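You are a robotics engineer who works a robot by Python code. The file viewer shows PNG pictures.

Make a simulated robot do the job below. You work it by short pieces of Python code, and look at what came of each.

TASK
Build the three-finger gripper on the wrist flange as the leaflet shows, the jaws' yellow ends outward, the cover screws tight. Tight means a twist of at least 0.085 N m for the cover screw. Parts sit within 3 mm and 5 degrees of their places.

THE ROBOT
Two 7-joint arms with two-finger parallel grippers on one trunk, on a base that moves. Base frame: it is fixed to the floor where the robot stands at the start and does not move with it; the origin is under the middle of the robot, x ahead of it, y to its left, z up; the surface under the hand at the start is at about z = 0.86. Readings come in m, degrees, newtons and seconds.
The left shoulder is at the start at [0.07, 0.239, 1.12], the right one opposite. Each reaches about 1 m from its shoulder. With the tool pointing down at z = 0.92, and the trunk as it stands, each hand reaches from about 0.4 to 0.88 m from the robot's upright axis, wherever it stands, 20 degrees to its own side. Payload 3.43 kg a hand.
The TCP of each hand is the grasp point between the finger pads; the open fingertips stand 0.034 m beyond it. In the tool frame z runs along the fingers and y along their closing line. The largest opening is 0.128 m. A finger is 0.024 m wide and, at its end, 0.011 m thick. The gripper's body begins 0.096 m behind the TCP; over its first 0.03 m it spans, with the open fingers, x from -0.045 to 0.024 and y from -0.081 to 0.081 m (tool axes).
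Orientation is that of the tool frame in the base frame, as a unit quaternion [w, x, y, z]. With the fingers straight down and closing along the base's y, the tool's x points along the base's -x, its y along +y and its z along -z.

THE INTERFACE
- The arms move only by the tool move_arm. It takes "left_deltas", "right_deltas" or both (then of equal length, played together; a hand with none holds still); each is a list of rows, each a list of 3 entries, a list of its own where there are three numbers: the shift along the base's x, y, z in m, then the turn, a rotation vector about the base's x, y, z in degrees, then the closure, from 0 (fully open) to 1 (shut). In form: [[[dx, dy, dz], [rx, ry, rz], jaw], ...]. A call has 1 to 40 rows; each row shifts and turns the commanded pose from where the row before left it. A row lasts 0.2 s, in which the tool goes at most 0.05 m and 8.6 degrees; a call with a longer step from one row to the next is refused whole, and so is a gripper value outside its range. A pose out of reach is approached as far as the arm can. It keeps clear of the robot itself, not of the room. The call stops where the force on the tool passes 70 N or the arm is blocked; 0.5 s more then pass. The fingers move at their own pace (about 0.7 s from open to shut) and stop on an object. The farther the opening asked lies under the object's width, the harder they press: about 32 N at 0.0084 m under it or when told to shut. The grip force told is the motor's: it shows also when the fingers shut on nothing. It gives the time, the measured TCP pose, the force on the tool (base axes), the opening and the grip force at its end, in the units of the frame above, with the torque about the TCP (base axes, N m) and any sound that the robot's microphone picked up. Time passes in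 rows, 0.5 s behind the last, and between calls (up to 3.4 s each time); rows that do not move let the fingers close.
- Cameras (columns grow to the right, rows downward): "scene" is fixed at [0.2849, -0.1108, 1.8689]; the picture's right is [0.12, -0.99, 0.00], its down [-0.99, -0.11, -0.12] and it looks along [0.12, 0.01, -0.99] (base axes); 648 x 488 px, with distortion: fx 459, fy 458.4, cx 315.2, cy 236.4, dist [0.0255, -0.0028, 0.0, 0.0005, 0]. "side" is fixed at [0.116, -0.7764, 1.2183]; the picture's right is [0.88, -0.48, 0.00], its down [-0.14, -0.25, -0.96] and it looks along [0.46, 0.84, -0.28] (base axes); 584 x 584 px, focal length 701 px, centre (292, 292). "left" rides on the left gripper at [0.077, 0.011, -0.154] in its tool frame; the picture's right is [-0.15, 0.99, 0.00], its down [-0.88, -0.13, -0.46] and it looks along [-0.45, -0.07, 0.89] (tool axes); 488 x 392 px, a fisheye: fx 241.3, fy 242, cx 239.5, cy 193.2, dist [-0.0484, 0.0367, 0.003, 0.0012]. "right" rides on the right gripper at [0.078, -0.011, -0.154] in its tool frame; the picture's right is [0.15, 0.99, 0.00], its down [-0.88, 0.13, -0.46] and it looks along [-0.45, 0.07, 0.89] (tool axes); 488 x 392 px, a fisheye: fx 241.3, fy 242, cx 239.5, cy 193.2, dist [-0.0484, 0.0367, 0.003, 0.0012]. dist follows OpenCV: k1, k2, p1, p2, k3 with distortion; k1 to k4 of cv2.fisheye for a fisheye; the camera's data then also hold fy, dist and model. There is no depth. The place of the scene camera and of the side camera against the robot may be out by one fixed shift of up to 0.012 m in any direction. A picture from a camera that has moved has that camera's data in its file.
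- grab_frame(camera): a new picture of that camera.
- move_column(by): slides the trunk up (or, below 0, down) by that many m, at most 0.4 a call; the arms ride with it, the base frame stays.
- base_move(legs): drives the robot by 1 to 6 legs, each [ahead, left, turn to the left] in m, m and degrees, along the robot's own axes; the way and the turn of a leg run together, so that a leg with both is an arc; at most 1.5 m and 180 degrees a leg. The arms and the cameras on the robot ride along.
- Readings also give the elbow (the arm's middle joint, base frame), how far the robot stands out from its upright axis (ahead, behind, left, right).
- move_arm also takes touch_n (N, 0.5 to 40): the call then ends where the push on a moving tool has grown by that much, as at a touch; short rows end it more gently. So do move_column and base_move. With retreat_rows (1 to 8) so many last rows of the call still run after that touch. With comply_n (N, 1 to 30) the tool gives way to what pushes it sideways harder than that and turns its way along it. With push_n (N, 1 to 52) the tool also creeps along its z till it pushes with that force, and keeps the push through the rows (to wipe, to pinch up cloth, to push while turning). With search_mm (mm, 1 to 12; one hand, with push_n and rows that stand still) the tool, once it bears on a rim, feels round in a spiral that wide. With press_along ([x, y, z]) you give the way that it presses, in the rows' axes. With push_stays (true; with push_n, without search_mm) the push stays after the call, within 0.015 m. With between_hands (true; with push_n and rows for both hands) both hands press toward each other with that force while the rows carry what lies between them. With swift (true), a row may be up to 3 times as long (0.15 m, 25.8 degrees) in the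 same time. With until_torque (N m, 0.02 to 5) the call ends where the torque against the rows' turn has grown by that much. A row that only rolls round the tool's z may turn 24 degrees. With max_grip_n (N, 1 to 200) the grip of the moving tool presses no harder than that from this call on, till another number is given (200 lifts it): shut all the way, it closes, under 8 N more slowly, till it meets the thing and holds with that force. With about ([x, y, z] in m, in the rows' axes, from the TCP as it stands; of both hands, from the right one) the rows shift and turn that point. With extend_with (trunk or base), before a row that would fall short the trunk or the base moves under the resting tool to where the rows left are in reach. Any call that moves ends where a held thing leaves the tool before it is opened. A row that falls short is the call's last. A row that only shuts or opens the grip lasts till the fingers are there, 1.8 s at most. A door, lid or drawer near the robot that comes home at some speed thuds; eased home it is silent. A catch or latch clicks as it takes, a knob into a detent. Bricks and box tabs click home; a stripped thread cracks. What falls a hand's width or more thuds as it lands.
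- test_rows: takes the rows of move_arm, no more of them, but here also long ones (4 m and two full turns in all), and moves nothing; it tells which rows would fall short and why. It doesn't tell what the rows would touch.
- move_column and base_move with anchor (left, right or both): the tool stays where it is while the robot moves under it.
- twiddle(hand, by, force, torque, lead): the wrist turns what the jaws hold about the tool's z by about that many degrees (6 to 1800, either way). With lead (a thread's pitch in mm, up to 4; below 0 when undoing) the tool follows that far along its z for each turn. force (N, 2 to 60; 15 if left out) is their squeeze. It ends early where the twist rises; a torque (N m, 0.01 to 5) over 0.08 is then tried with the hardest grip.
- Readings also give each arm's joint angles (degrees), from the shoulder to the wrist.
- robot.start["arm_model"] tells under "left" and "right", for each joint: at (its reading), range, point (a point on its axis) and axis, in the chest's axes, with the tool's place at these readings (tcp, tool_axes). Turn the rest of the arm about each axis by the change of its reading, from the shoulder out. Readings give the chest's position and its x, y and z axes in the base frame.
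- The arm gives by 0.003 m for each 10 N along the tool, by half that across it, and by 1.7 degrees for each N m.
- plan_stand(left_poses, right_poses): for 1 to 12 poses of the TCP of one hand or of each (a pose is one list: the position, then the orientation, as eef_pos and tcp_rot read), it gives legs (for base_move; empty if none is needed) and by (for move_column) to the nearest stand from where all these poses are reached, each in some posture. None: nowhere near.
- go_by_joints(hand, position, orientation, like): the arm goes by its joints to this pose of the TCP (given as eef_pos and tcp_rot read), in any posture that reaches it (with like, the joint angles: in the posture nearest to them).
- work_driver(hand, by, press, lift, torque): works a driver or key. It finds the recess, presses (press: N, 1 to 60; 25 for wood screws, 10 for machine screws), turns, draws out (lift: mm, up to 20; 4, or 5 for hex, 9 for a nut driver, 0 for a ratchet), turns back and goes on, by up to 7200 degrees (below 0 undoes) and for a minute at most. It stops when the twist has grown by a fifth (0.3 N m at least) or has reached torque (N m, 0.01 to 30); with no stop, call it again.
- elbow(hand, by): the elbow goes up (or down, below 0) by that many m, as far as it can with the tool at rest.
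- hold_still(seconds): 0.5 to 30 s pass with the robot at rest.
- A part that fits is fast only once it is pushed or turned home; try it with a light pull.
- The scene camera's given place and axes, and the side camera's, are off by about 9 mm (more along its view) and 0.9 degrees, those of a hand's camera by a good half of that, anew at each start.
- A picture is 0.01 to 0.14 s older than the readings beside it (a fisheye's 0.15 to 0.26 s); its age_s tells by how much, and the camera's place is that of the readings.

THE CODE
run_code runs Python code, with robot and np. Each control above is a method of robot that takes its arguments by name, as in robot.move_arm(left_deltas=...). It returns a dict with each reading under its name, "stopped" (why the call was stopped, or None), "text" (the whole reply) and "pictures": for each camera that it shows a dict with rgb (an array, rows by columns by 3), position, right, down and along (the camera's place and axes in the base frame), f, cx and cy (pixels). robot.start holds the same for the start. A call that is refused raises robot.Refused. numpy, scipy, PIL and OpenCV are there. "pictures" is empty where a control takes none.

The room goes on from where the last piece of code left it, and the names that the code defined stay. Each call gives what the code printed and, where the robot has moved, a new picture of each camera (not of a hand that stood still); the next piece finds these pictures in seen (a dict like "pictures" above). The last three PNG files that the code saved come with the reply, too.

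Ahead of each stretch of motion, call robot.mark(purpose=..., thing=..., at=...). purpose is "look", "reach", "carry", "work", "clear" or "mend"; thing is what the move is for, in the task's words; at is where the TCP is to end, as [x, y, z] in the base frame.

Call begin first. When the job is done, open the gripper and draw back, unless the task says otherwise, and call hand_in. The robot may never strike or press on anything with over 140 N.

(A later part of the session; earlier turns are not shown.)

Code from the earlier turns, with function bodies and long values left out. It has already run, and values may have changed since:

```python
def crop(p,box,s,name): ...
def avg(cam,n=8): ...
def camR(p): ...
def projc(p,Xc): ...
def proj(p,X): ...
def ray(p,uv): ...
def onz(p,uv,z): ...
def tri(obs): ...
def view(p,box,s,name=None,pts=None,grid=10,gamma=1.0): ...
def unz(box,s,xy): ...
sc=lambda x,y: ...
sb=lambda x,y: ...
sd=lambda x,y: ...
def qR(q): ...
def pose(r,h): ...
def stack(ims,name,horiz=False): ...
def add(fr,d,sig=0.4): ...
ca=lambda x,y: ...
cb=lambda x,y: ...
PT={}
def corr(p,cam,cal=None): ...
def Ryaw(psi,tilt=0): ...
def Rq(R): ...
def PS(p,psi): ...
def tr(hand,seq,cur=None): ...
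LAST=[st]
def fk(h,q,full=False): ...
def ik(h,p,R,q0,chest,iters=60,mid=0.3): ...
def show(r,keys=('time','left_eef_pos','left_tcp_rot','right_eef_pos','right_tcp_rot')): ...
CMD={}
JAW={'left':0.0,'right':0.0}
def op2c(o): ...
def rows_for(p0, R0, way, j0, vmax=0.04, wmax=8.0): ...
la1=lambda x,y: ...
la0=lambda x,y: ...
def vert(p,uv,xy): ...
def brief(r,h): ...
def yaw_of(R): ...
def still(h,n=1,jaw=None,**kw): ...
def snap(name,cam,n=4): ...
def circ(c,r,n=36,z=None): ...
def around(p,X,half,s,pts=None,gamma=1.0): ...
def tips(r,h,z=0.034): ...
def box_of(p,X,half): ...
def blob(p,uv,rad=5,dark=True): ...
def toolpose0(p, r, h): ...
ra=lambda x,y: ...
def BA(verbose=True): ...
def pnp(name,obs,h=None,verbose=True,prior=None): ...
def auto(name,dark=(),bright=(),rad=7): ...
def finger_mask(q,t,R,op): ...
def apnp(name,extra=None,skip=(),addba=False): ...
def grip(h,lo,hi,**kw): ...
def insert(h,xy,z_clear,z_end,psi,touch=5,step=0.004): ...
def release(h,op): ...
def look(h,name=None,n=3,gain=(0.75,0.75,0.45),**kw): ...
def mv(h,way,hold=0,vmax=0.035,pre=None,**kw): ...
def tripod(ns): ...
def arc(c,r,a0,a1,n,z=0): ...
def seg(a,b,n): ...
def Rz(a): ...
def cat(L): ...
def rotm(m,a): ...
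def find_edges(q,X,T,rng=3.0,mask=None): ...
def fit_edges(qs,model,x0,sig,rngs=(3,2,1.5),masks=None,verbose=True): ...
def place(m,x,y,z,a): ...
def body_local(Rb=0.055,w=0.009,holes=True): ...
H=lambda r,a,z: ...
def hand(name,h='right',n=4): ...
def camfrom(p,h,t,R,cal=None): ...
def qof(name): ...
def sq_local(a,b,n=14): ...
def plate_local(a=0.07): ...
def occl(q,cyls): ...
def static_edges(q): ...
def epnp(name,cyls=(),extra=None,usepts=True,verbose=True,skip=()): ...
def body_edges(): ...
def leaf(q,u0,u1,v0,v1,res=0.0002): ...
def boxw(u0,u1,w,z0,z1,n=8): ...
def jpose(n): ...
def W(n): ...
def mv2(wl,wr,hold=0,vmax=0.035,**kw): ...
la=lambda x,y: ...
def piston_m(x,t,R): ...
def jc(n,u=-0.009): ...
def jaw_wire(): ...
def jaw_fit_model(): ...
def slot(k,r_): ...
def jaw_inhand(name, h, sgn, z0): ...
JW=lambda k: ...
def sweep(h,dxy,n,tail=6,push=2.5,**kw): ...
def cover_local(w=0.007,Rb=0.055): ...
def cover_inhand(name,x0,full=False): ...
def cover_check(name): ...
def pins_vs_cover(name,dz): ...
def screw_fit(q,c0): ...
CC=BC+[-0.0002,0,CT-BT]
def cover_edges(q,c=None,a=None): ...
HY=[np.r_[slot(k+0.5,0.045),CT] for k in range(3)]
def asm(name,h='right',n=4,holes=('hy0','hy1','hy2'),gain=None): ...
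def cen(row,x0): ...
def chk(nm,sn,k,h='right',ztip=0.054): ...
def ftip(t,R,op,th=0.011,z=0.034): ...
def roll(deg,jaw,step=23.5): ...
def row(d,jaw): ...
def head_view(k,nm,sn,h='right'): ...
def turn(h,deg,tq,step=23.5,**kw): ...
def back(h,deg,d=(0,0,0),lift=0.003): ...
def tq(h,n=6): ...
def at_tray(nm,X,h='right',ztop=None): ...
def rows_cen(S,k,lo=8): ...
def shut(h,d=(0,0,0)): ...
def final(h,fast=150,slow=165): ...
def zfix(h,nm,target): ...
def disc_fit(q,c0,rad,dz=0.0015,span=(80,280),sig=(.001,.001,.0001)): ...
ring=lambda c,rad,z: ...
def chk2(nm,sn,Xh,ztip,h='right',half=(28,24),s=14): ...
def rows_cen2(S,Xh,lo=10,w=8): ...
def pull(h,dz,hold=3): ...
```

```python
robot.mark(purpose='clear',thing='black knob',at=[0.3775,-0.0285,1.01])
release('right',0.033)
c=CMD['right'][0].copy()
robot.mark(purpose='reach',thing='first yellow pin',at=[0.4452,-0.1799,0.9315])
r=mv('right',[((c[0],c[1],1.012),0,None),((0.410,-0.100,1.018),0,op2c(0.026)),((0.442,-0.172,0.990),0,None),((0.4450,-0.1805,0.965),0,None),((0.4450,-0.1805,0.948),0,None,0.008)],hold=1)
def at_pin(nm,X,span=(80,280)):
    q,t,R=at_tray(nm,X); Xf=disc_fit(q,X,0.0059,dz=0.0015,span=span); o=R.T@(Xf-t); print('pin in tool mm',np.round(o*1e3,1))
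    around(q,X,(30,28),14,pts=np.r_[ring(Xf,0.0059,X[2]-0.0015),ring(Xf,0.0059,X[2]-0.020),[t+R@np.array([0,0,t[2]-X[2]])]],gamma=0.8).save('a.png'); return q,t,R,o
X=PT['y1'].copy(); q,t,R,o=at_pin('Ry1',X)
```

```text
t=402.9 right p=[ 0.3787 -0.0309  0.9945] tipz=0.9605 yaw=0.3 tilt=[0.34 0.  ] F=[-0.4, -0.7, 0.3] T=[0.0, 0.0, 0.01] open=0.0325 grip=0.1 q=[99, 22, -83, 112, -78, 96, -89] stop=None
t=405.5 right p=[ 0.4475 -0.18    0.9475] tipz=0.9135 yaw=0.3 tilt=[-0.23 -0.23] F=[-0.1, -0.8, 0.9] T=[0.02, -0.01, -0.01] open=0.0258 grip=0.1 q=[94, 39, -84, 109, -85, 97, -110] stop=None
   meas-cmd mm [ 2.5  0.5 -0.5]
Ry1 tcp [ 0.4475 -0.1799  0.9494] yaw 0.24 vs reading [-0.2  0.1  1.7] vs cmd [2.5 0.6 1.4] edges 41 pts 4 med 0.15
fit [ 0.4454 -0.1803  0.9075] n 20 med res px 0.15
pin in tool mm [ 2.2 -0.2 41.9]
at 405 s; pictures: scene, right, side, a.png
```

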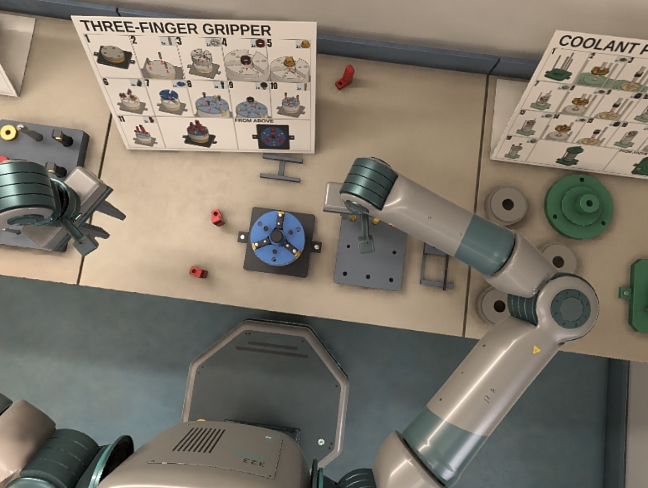

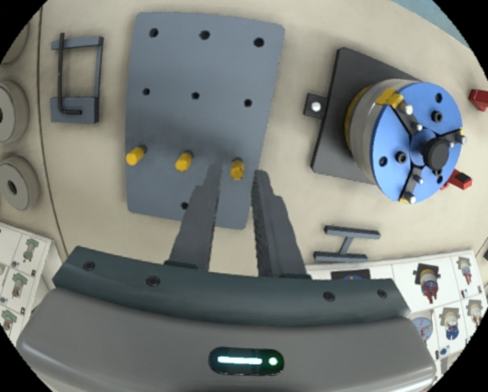

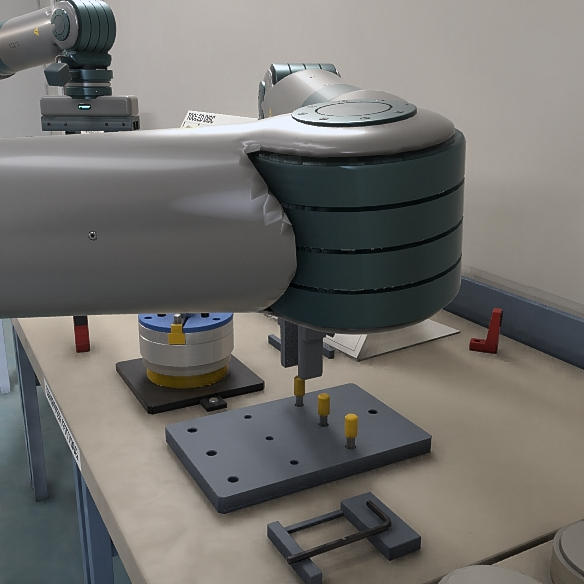

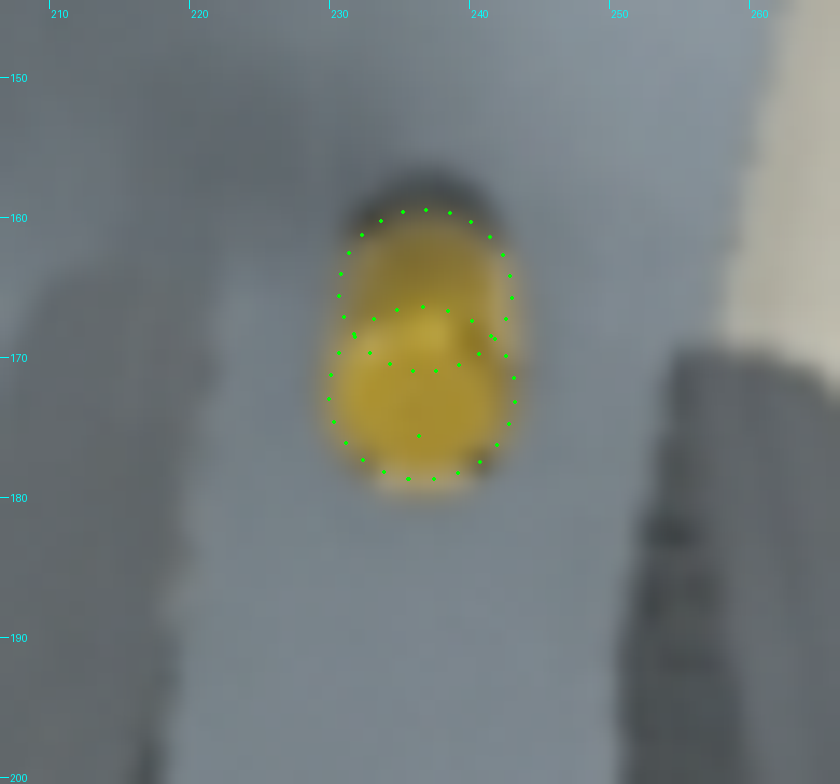

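```python
c=CMD['right'][0].copy()
r=mv('right',[((c[0]-0.0020,c[1]-0.0003,0.9305),0,None,0.0065)],hold=1)
q,t,R,o=at_pin('Ry2',X)
if abs(o[0])<0.002 and abs(o[1])<0.002 and 0.022<o[2]<0.0265:
    grip('right',0.009,0.014)
    q,t,R,o=at_pin('Ry3',X,span=(130,230))
```

```text
t=406.5 right p=[ 0.4446 -0.1809  0.9294] tipz=0.8954 yaw=0.2 tilt=[-0.23 -0.23] F=[-0.4, 0.2, -0.6] T=[0.04, 0.02, 0.01] open=0.0258 grip=0.1 q=[92, 39, -85, 110, -87, 96, -109] stop=None
   meas-cmd mm [ 1.6 -0.1 -1.1]
Ry2 tcp [ 0.4454 -0.1801  0.9308] yaw 0.18 vs reading [0.8 0.3 0.8] vs cmd [2.4 0.7 0.3] edges 38 pts 4 med 0.11
fit [ 0.445  -0.1804  0.9075] n 20 med res px 0.17
pin in tool mm [ 0.4 -0.1 23.3]
t=407.0 right p=[ 0.4446 -0.1807  0.9292] tipz=0.8952 yaw=0.2 tilt=[-0.23 -0.23] F=[0.5, -0.3, 2.3] T=[-0.01, 0.0, -0.01] open=0.0105 grip=31.7 q=[92, 39, -85, 110, -87, 96, -109] stop=None
Ry3 tcp [ 0.4452 -0.1799  0.9298] yaw 0.18 vs reading [0.7 0.4 0. ] vs cmd [ 2.2  0.9 -0.7] edges 38 pts 4 med 0.15
fit [ 0.4453 -0.1795  0.9075] n 20 med res px 0.2
pin in tool mm [ 0.   0.5 22.3]
at 407 s; pictures: scene, right, side, a.png
```

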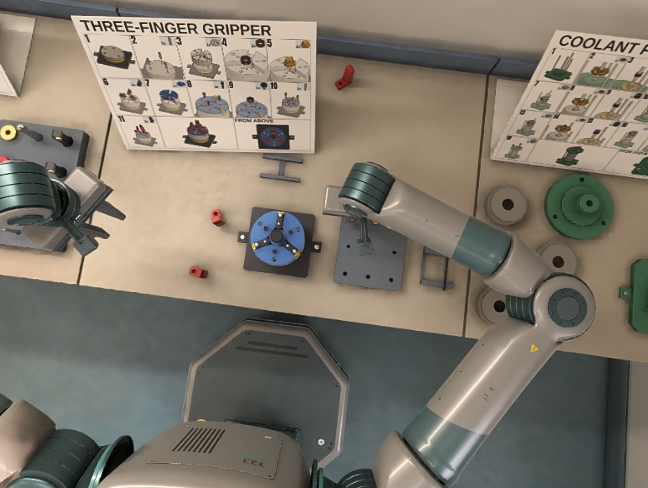

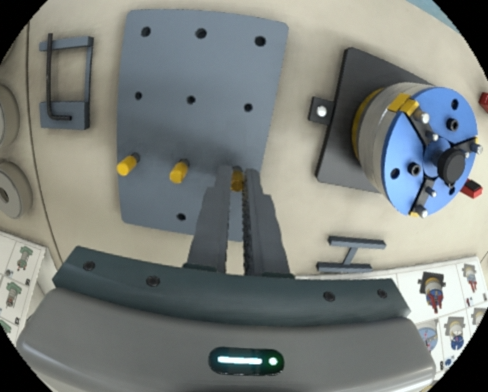

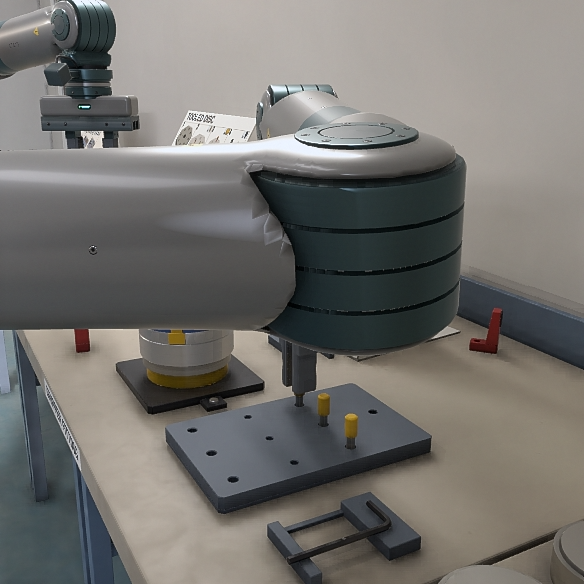

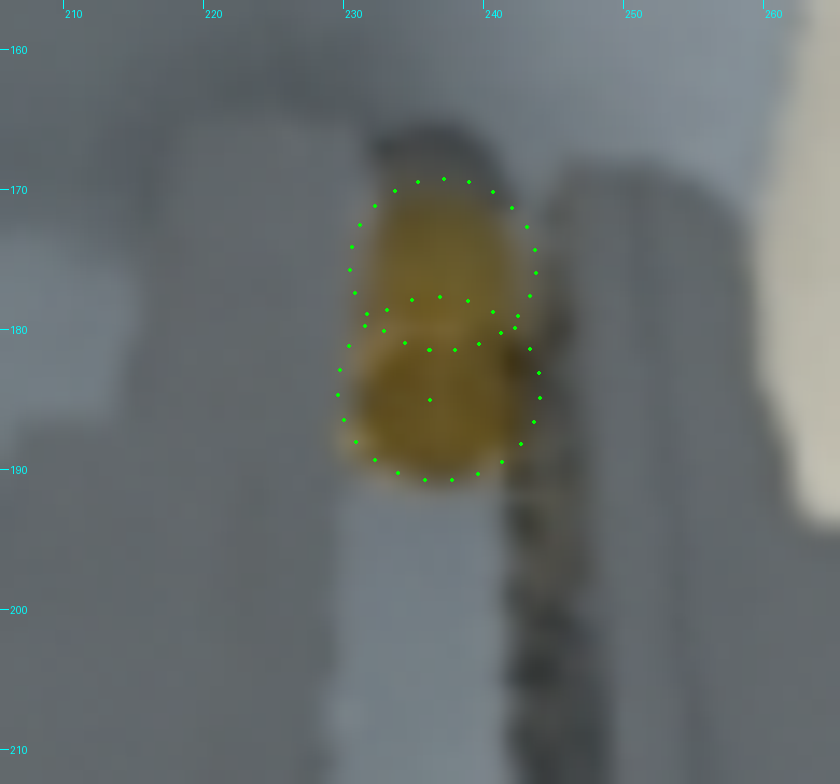

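```python
k=2
robot.mark(purpose='carry',thing='first yellow pin',at=[0.3994,-0.0679,0.988])
c=CMD['right'][0].copy()
r=mv('right',[((c[0],c[1],0.953),0,None,0.012),((0.436,-0.165,1.000),0,None),((0.412,-0.105,1.032),0,None),((0.3985,-0.072,1.032),0,None),((0.3980,-0.0700,1.027),0,None),((0.3980,-0.0700,1.019),0,None,0.005)],hold=1)
q,t,R,S=chk2('Ry4','S78',HY[k],0.066,half=(25,24),s=16); rows_cen2(S,HY[k],14)
```

```text
t=409.9 right p=[ 0.3997 -0.0679  1.0194] tipz=0.9854 yaw=0.2 tilt=[-0.23 -0.23] F=[0.5, 0.6, -0.3] T=[0.0, 0.0, -0.01] open=0.0105 grip=32.1 q=[101, 26, -82, 110, -76, 99, -94] stop=None
   meas-cmd mm [1.7 2.1 0.4]
Ry4 tcp [ 0.3983 -0.0657  1.0203] yaw 0.28 vs reading [-1.5  2.6  1. ] vs cmd [0.3 4.3 1.3] edges 68 pts 4 med 0.2
pred 215.38 317.94
303 [221.35   0.38]
304 [221.19   0.48]
305 [219.06   1.33]
306 [222.52   0.58]
307 [221.09   2.56]
308 [214.63   4.19]
309 [209.14   2.44]
310 [213.7    1.63]
311 [214.32   1.79]
312 [213.05   1.71]
313 [208.     0.29]
314 [207.     0.33]
315 [207.27   0.51]
316 [207.     0.45]
317 [207.     0.18]
318 [216.03   4.16]
319 [215.94   6.13]
at 410 s; pictures: scene, right, side, a.png
```

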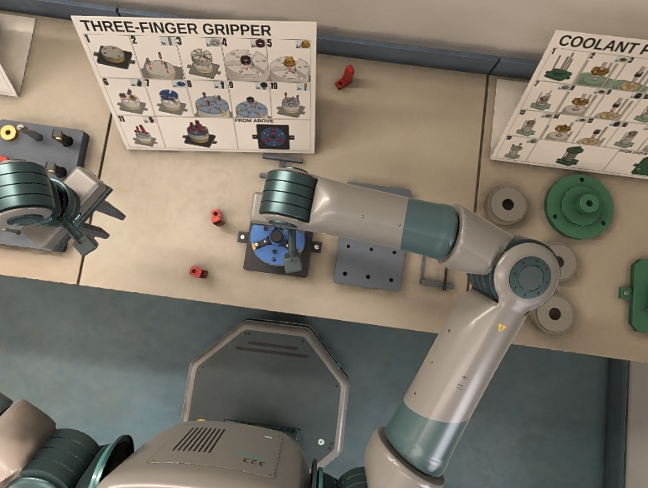

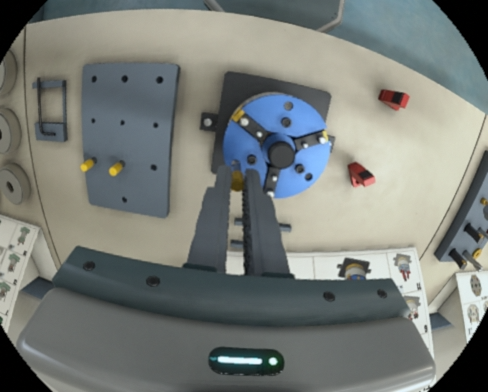

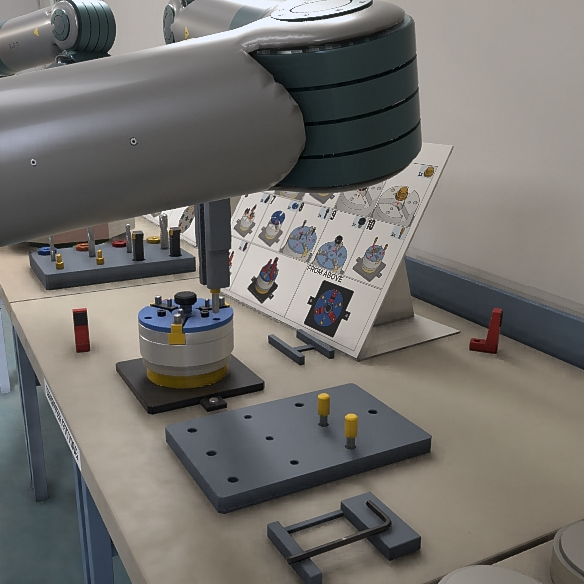

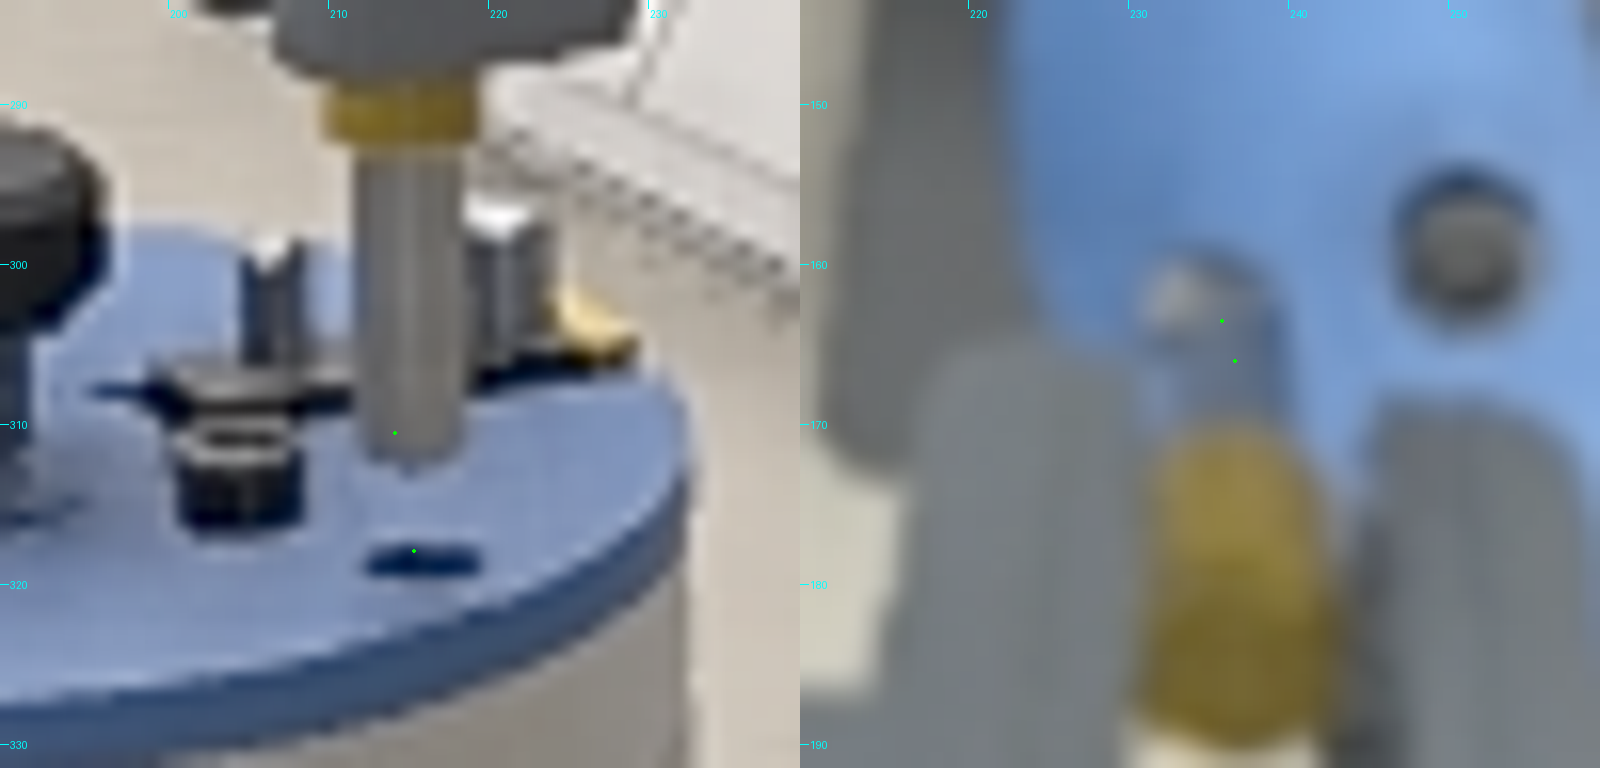

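```python
c=CMD['right'][0].copy()
r=mv('right',[((c[0]-0.0001,c[1]-0.0016,c[2]-0.0062),0,None,0.004)],hold=1)
q,t,R,S=chk2('Ry5','S79',HY[k],0.067,half=(25,24),s=16)
```

```text
t=410.8 right p=[ 0.4001 -0.0705  1.012 ] tipz=0.9780 yaw=0.2 tilt=[-0.23 -0.23] F=[-0.1, 0.0, 0.4] T=[0.02, 0.02, 0.02] open=0.0105 grip=32.7 q=[100, 26, -82, 110, -77, 98, -94] stop=None
   meas-cmd mm [ 2.2  1.1 -0.8]
Ry5 tcp [ 0.3989 -0.067   1.0138] yaw 0.23 vs reading [-1.3  3.4  1.9] vs cmd [1.  4.6 1. ] edges 67 pts 4 med 0.19
at 411 s; pictures: scene, right, side, a.png
```

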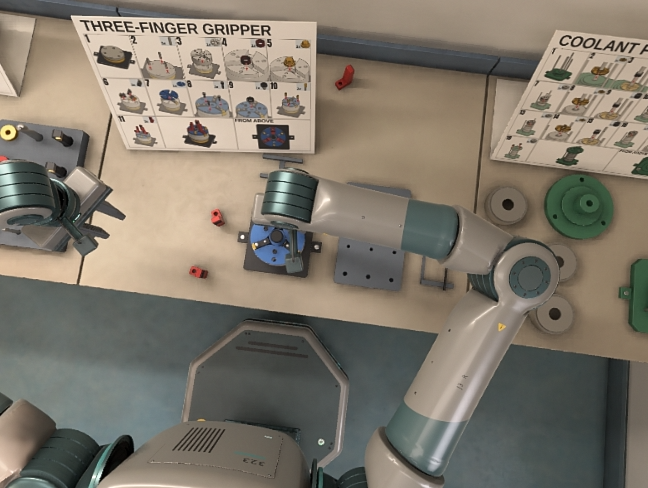

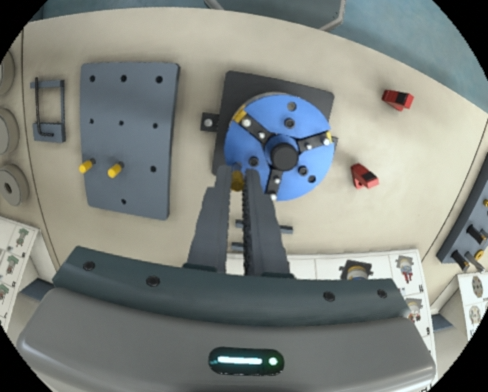

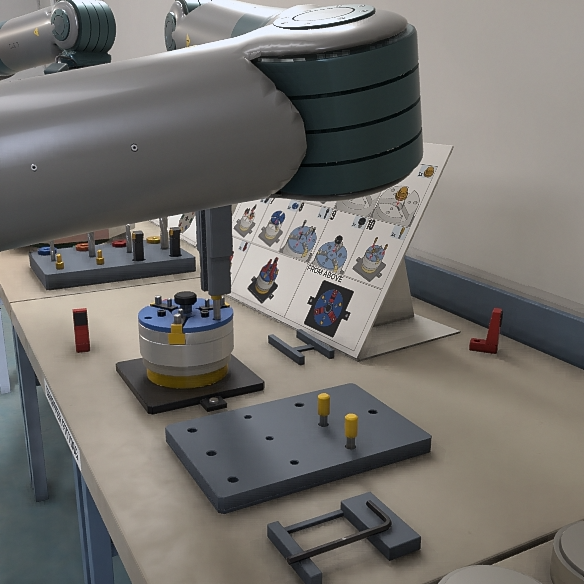

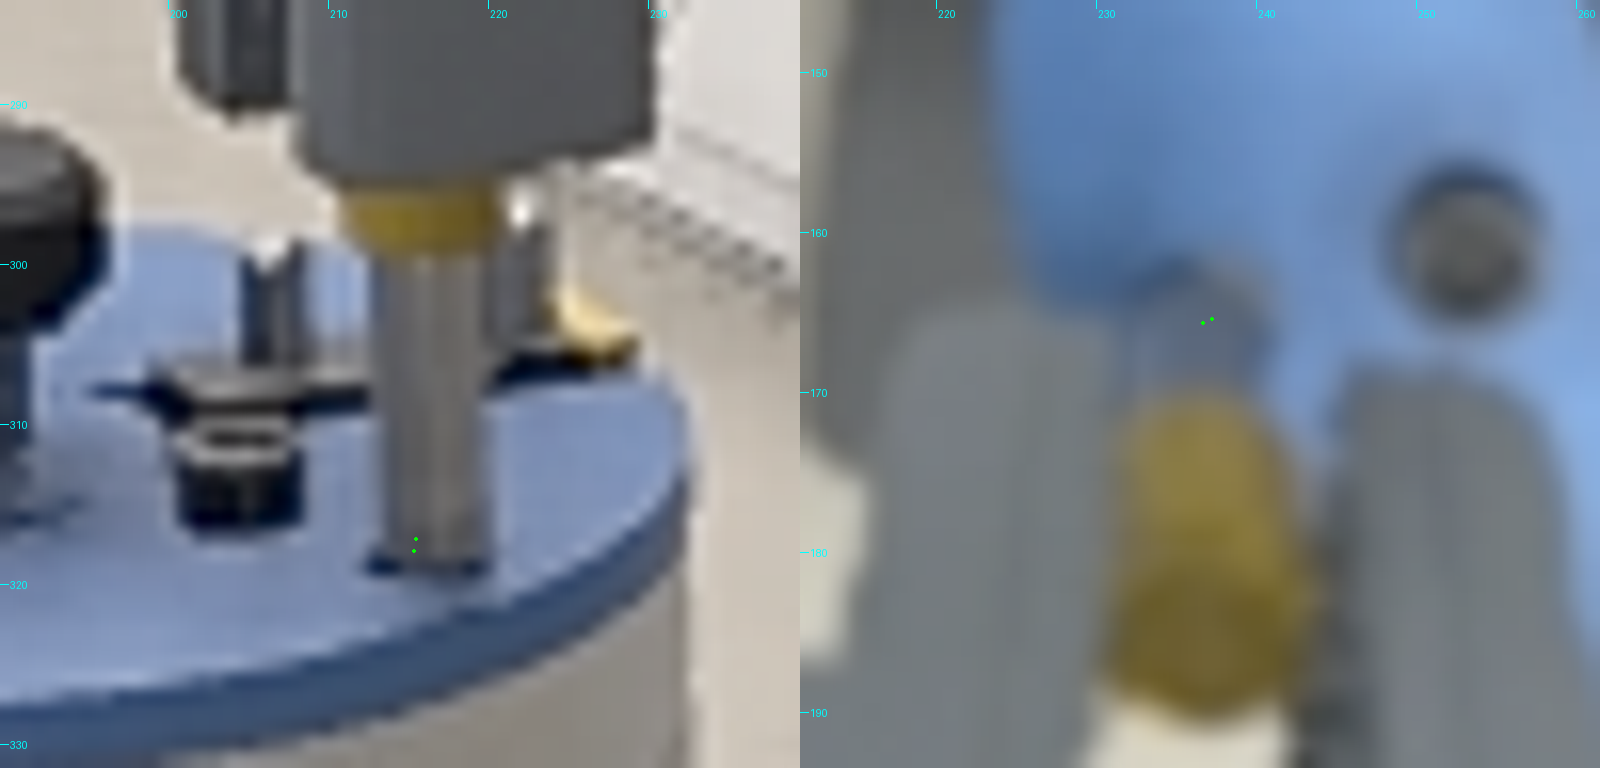

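```python
r=sweep('right',(-0.0007,0.0003),2,tail=10,push=4)
q,t,R,S=chk2('Ry6','S80',HY[k],0.0425,half=(25,24),s=16)
```

```text
t=413.6 right p=[ 0.3988 -0.0695  1.0012] tipz=0.9672 yaw=0.2 tilt=[-0.11 -0.23] F=[-0.6, 1.2, 1.5] T=[0.06, 0.03, 0.01] open=0.0105 grip=31.6 q=[99, 26, -82, 111, -78, 98, -94] stop=None
Ry6 tcp [ 0.3973 -0.0676  1.003 ] yaw 0.27 vs reading [-1.7  2.   2. ] vs cmd [0.1 3.7 2.4] edges 66 pts 4 med 0.11
at 414 s; pictures: scene, right, side, a.png
```

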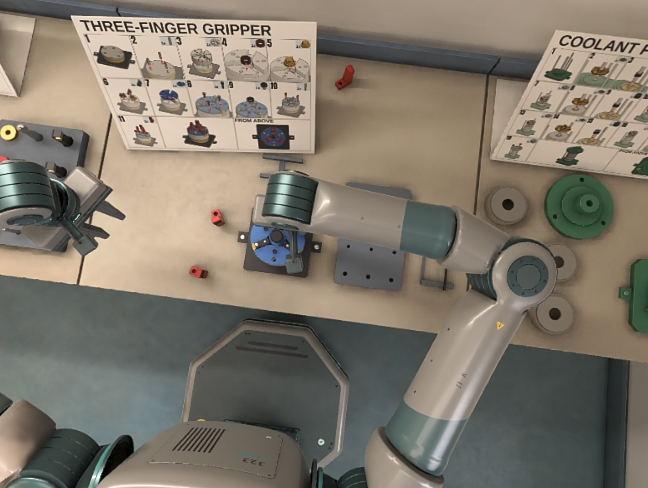

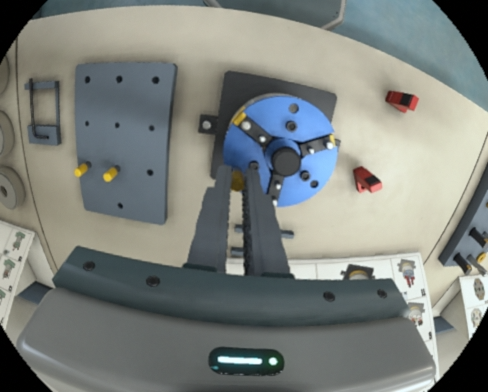

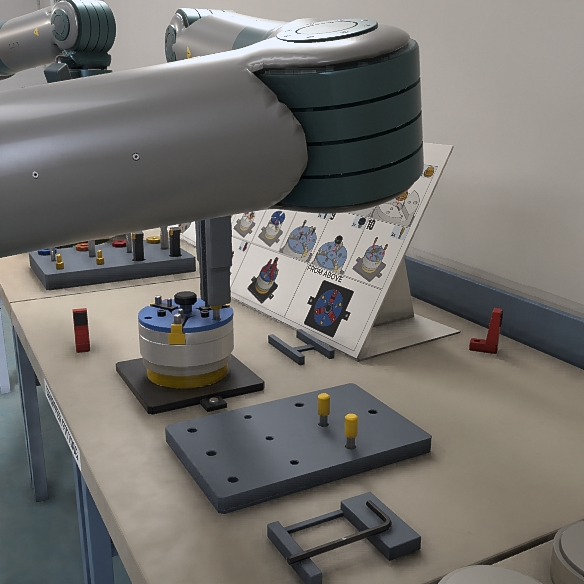

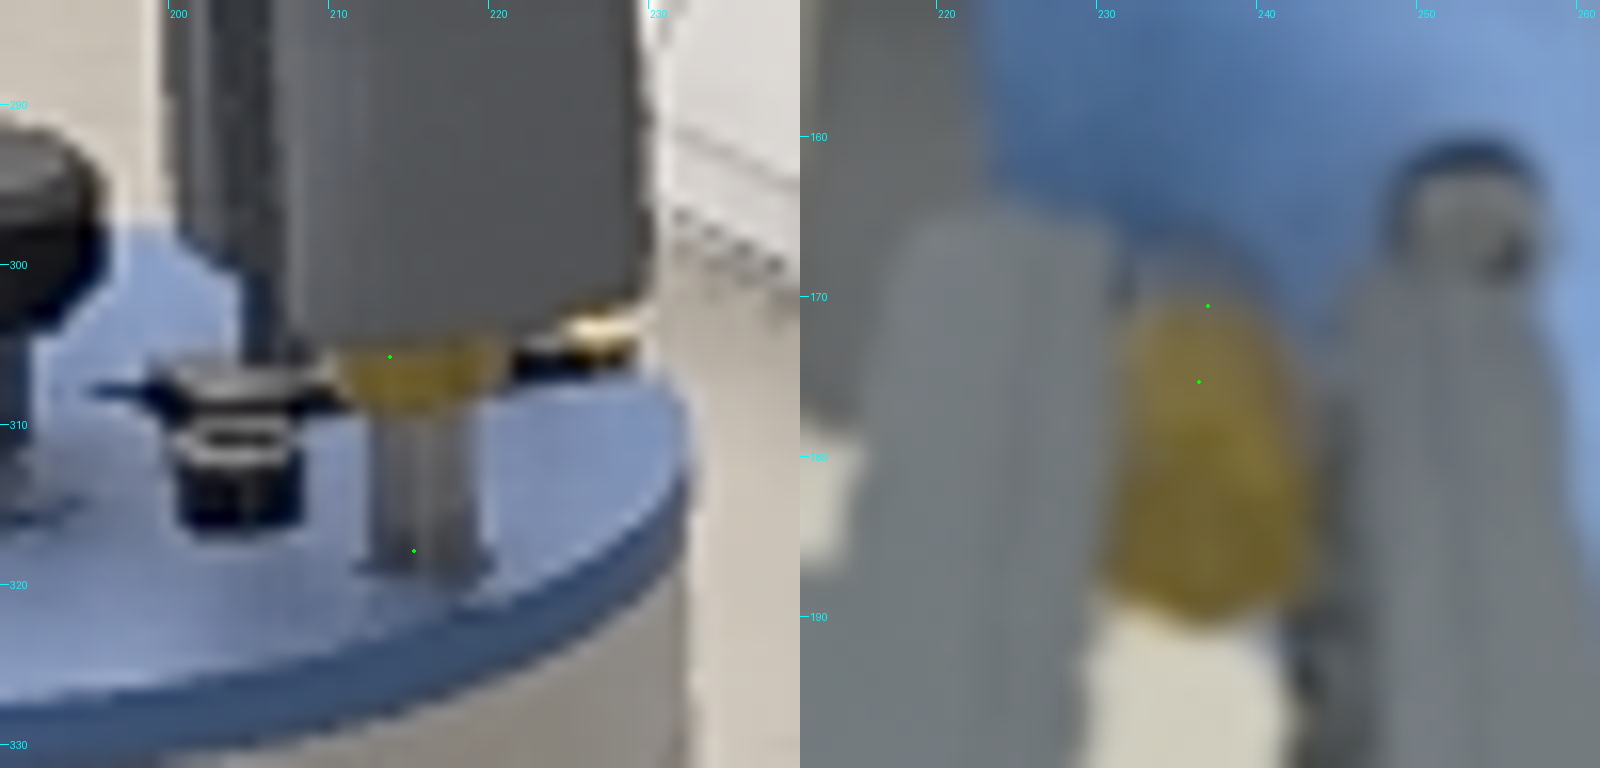

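```python
c=CMD['right'][0].copy()
r=mv('right',[((c[0],c[1]+0.0003,c[2]-0.011),0,None,0.004),((c[0],c[1]+0.0003,c[2]-0.0185),0,None,0.0015)],hold=2)
q,t,R,S=chk2('Ry7','S81',HY[k],0.0425,half=(25,24),s=16)
```

```text
t=415.6 right p=[ 0.3995 -0.0704  0.9878] tipz=0.9538 yaw=0.2 tilt=[-0.11 -0.34] F=[-0.7, -0.3, 15.7] T=[-0.03, 0.03, 0.03] open=0.0105 grip=32.3 q=[98, 26, -83, 112, -80, 97, -94] stop=None
   meas-cmd mm [2.3 0.6 5.7]
Ry7 tcp [ 0.3971 -0.0681  0.9895] yaw 0.3 vs reading [-2.3  1.6  1.9] vs cmd [-0.1  2.9  7.4] edges 64 pts 4 med 0.13
at 416 s; pictures: scene, right, side, a.png
```

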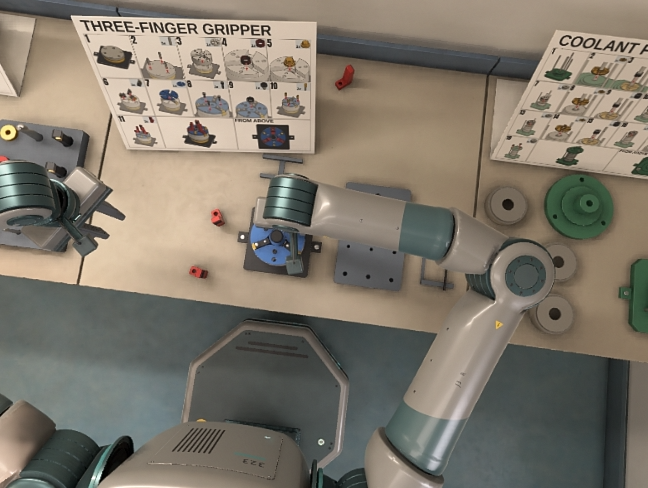

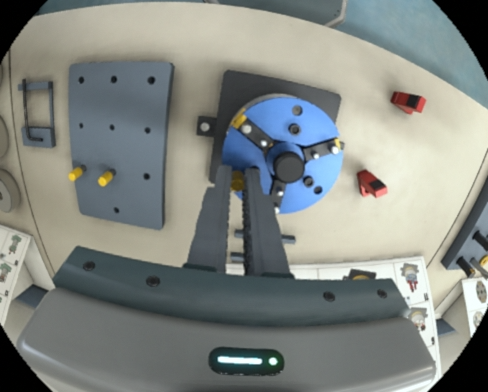

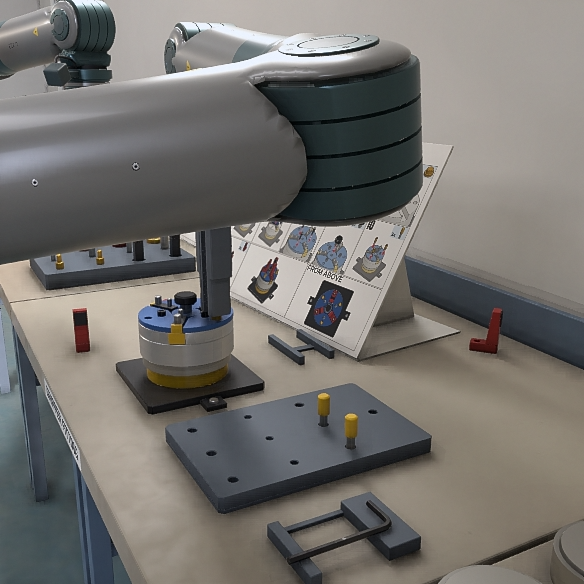

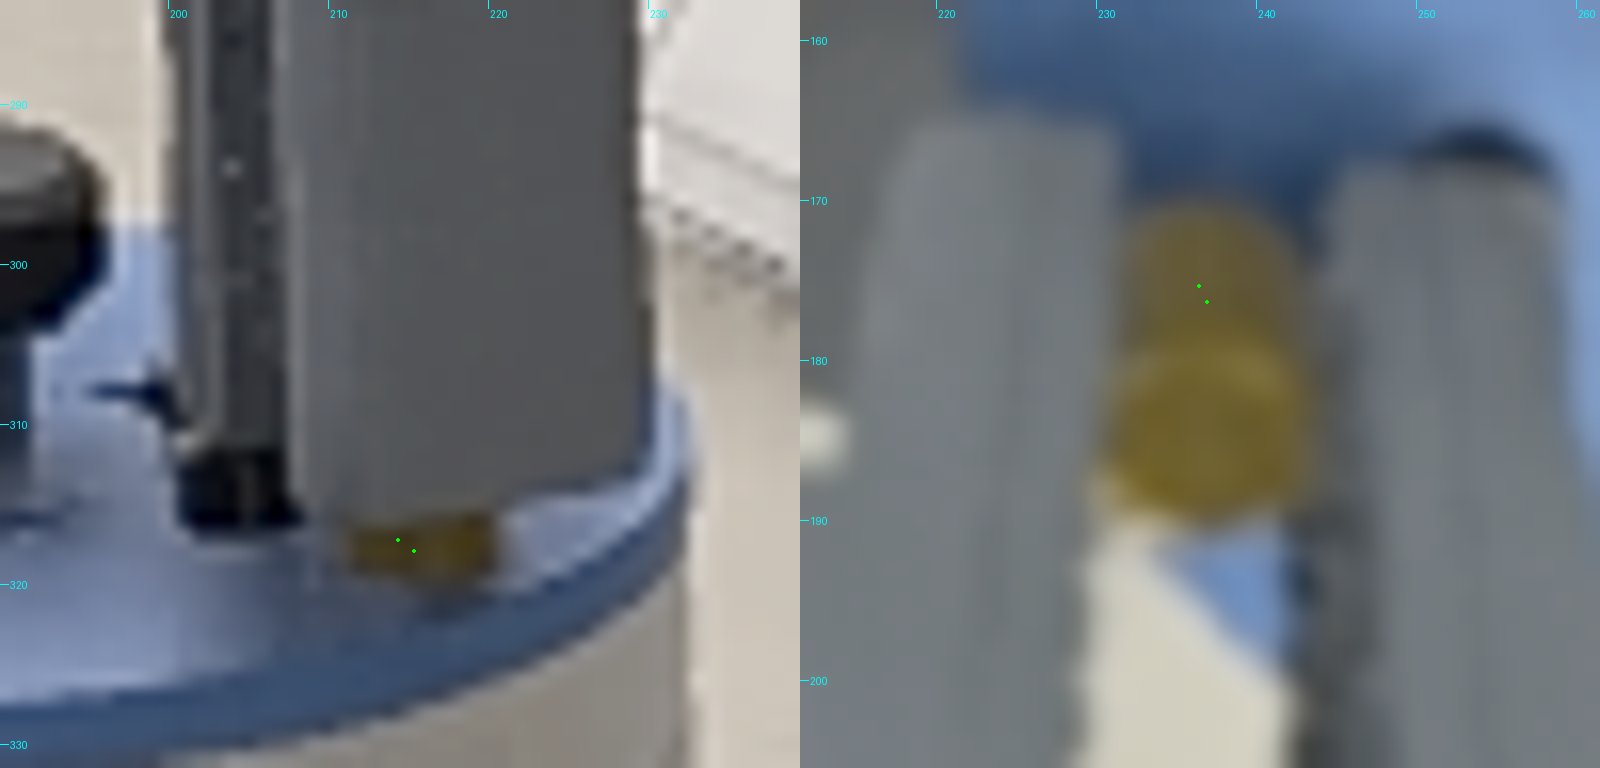

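```python
robot.mark(purpose='work',thing='first yellow pin',at=[0.3994,-0.0679,0.989])
r=pull('right',0.0082)
q,t,R,S=chk2('Ry8','S82',HY[k],0.0425,half=(25,24),s=16)
```

```text
t=416.7 right p=[ 0.3999 -0.0698  0.9912] tipz=0.9572 yaw=0.1 tilt=[-0.23 -0.11] F=[-1.3, 1.0, -0.7] T=[0.05, 0.05, -0.02] open=0.0105 grip=32.3 q=[98, 26, -83, 112, -79, 97, -94] stop=None
   mean F [-1.59, 0.47, -0.61]
Ry8 tcp [ 0.3975 -0.0681  0.9915] yaw 0.25 vs reading [-2.2  1.8  0.3] vs cmd [0.3 2.9 1.2] edges 65 pts 4 med 0.15
at 417 s; pictures: scene, side, a.png
```

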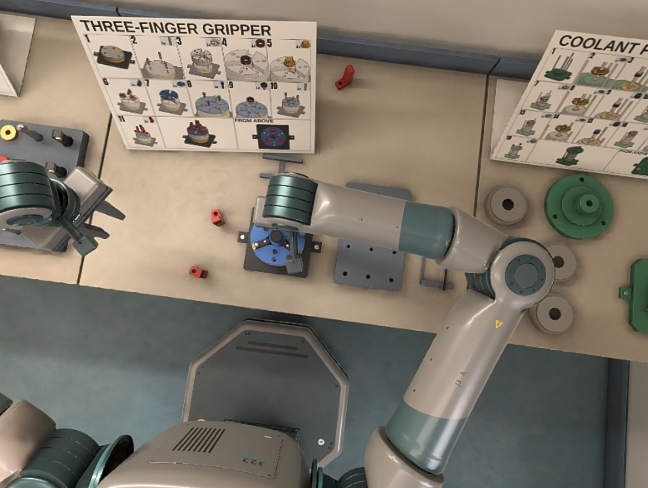

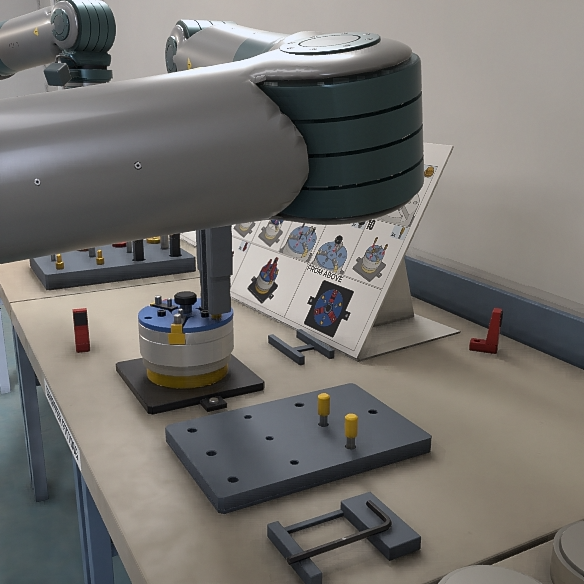

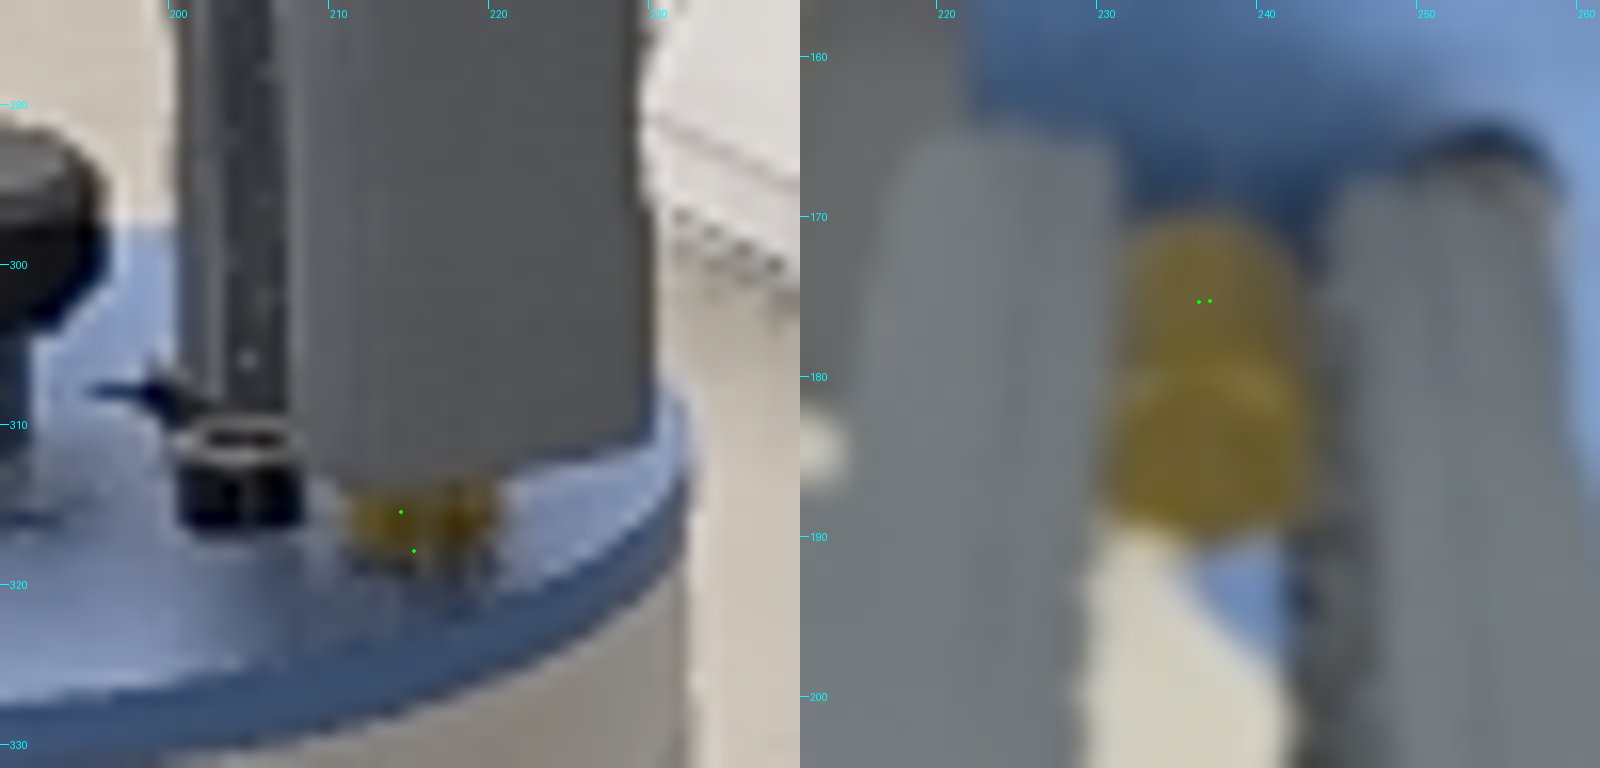

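```python
r=robot.move_arm(right_deltas=row((0,0,-0.003),1.0)*4+row((0,0,0),1.0)*1); LAST[0]=r; brief(r,'right'); CMD['right'][0][2]-=0.012
q,t,R,S=chk2('Ry9','S83',HY[k],0.0425,half=(25,24),s=16)
```

```text
t=417.8 right p=[ 0.399  -0.07    0.9888] tipz=0.9548 yaw=0.2 tilt=[-0.11 -0.46] F=[-2.5, -1.8, 24.1] T=[-0.04, 0.09, -0.02] open=0.0105 grip=32.2 q=[98, 26, -83, 111, -80, 97, -94] stop=None
Ry9 tcp [ 0.3975 -0.0679  0.9894] yaw 0.27 vs reading [-1.6  1.9  1.4] vs cmd [ 0.3  3.1 11. ] edges 65 pts 4 med 0.14
at 418 s; pictures: scene, side, a.png
```

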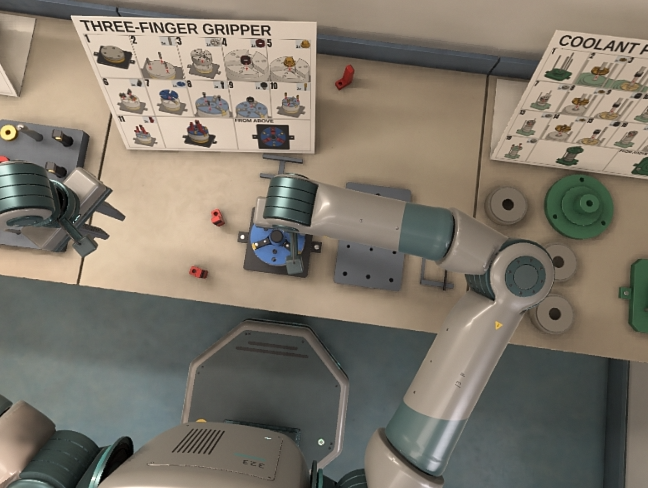

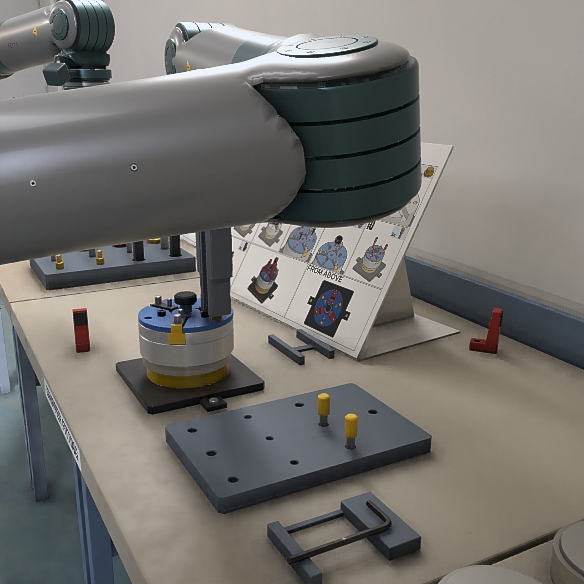

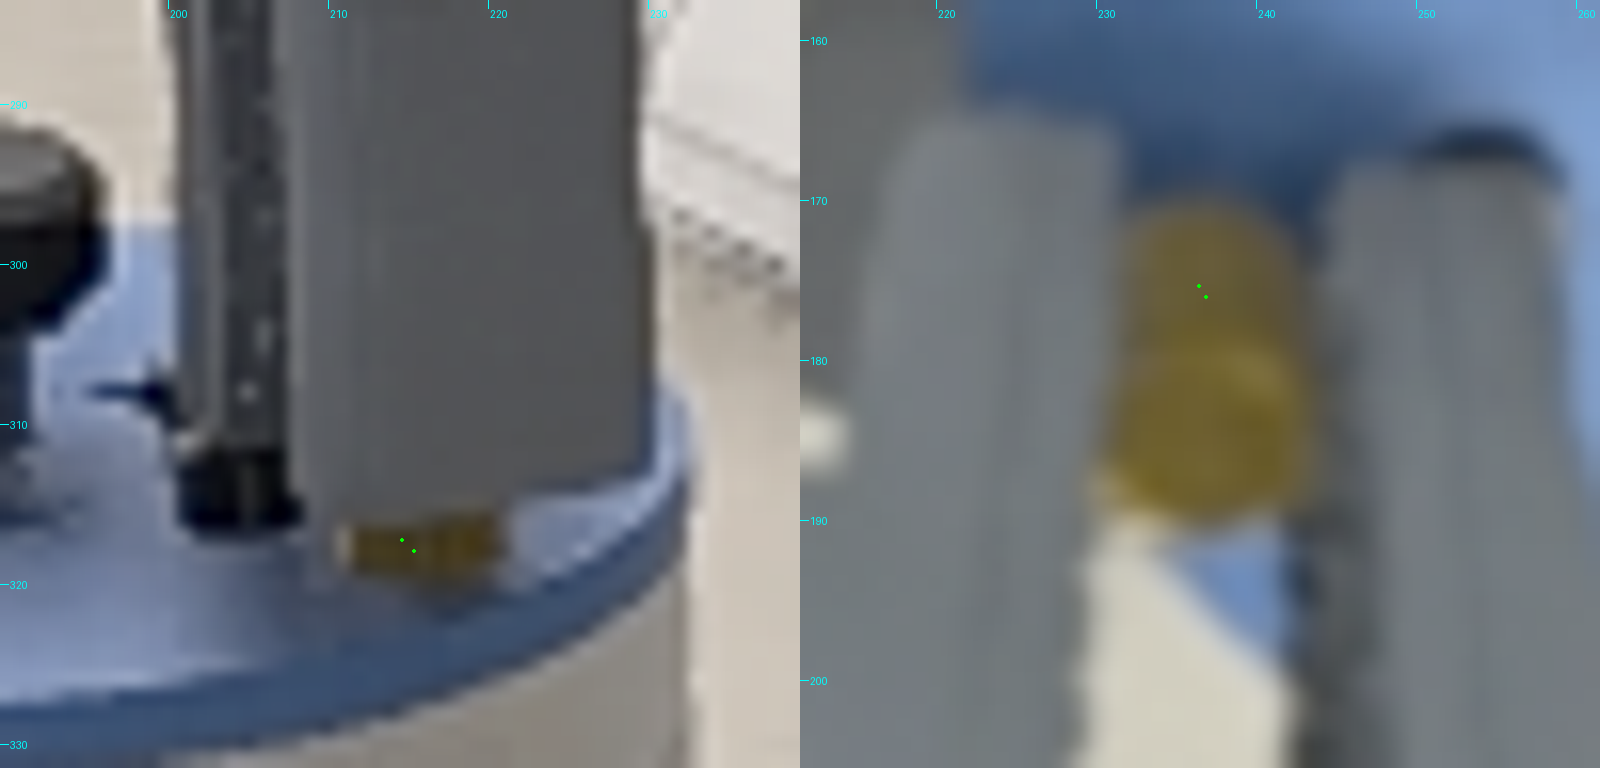

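```python
robot.mark(purpose='clear',thing='first yellow pin',at=[0.3994,-0.0679,1.01])
JAW['right']=op2c(0.020)
r=robot.move_arm(right_deltas=row((0,0,0.0045),1.0)*2+row((0,0,0),1.0)+row((0,0,0),JAW['right'])); LAST[0]=r; brief(r,'right'); CMD['right'][0][2]+=0.009
c=CMD['right'][0].copy()
robot.mark(purpose='reach',thing='second yellow pin',at=[0.4446,-0.2298,0.9315])
r=mv('right',[((c[0],c[1],1.008),0,None),((0.415,-0.125,1.012),0,op2c(0.026)),((0.441,-0.222,0.988),0,None),((0.4430,-0.2305,0.965),0,None),((0.4430,-0.2305,0.947),0,None,0.008)],hold=1)
X=PT['y2'].copy(); q,t,R,o=at_pin('Ry10',X)
```

```text
t=419.0 right p=[ 0.4009 -0.0706  0.9858] tipz=0.9518 yaw=0.3 tilt=[-0.11 -0.23] F=[-0.1, -0.3, -0.4] T=[-0.01, -0.02, 0.0] open=0.0199 grip=0.0 q=[98, 26, -83, 112, -80, 97, -94] stop=None
t=421.7 right p=[ 0.4442 -0.231   0.9452] tipz=0.9112 yaw=0.3 tilt=[-0.34 -0.12] F=[0.7, 0.8, 0.4] T=[0.0, 0.03, 0.03] open=0.0256 grip=0.1 q=[93, 45, -84, 110, -86, 97, -115] stop=None
   meas-cmd mm [ 1.2 -0.5 -1.8]
Ry10 tcp [ 0.4442 -0.2304  0.9451] yaw 0.26 vs reading [ 0.1 -0.1  0.3] vs cmd [ 1.2  0.1 -1.9] edges 43 pts 4 med 0.14
fit [ 0.4443 -0.2302  0.9075] n 20 med res px 0.11
pin in tool mm [-0.   0.6 37.6]
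at 422 s; pictures: scene, right, side, a.png
```

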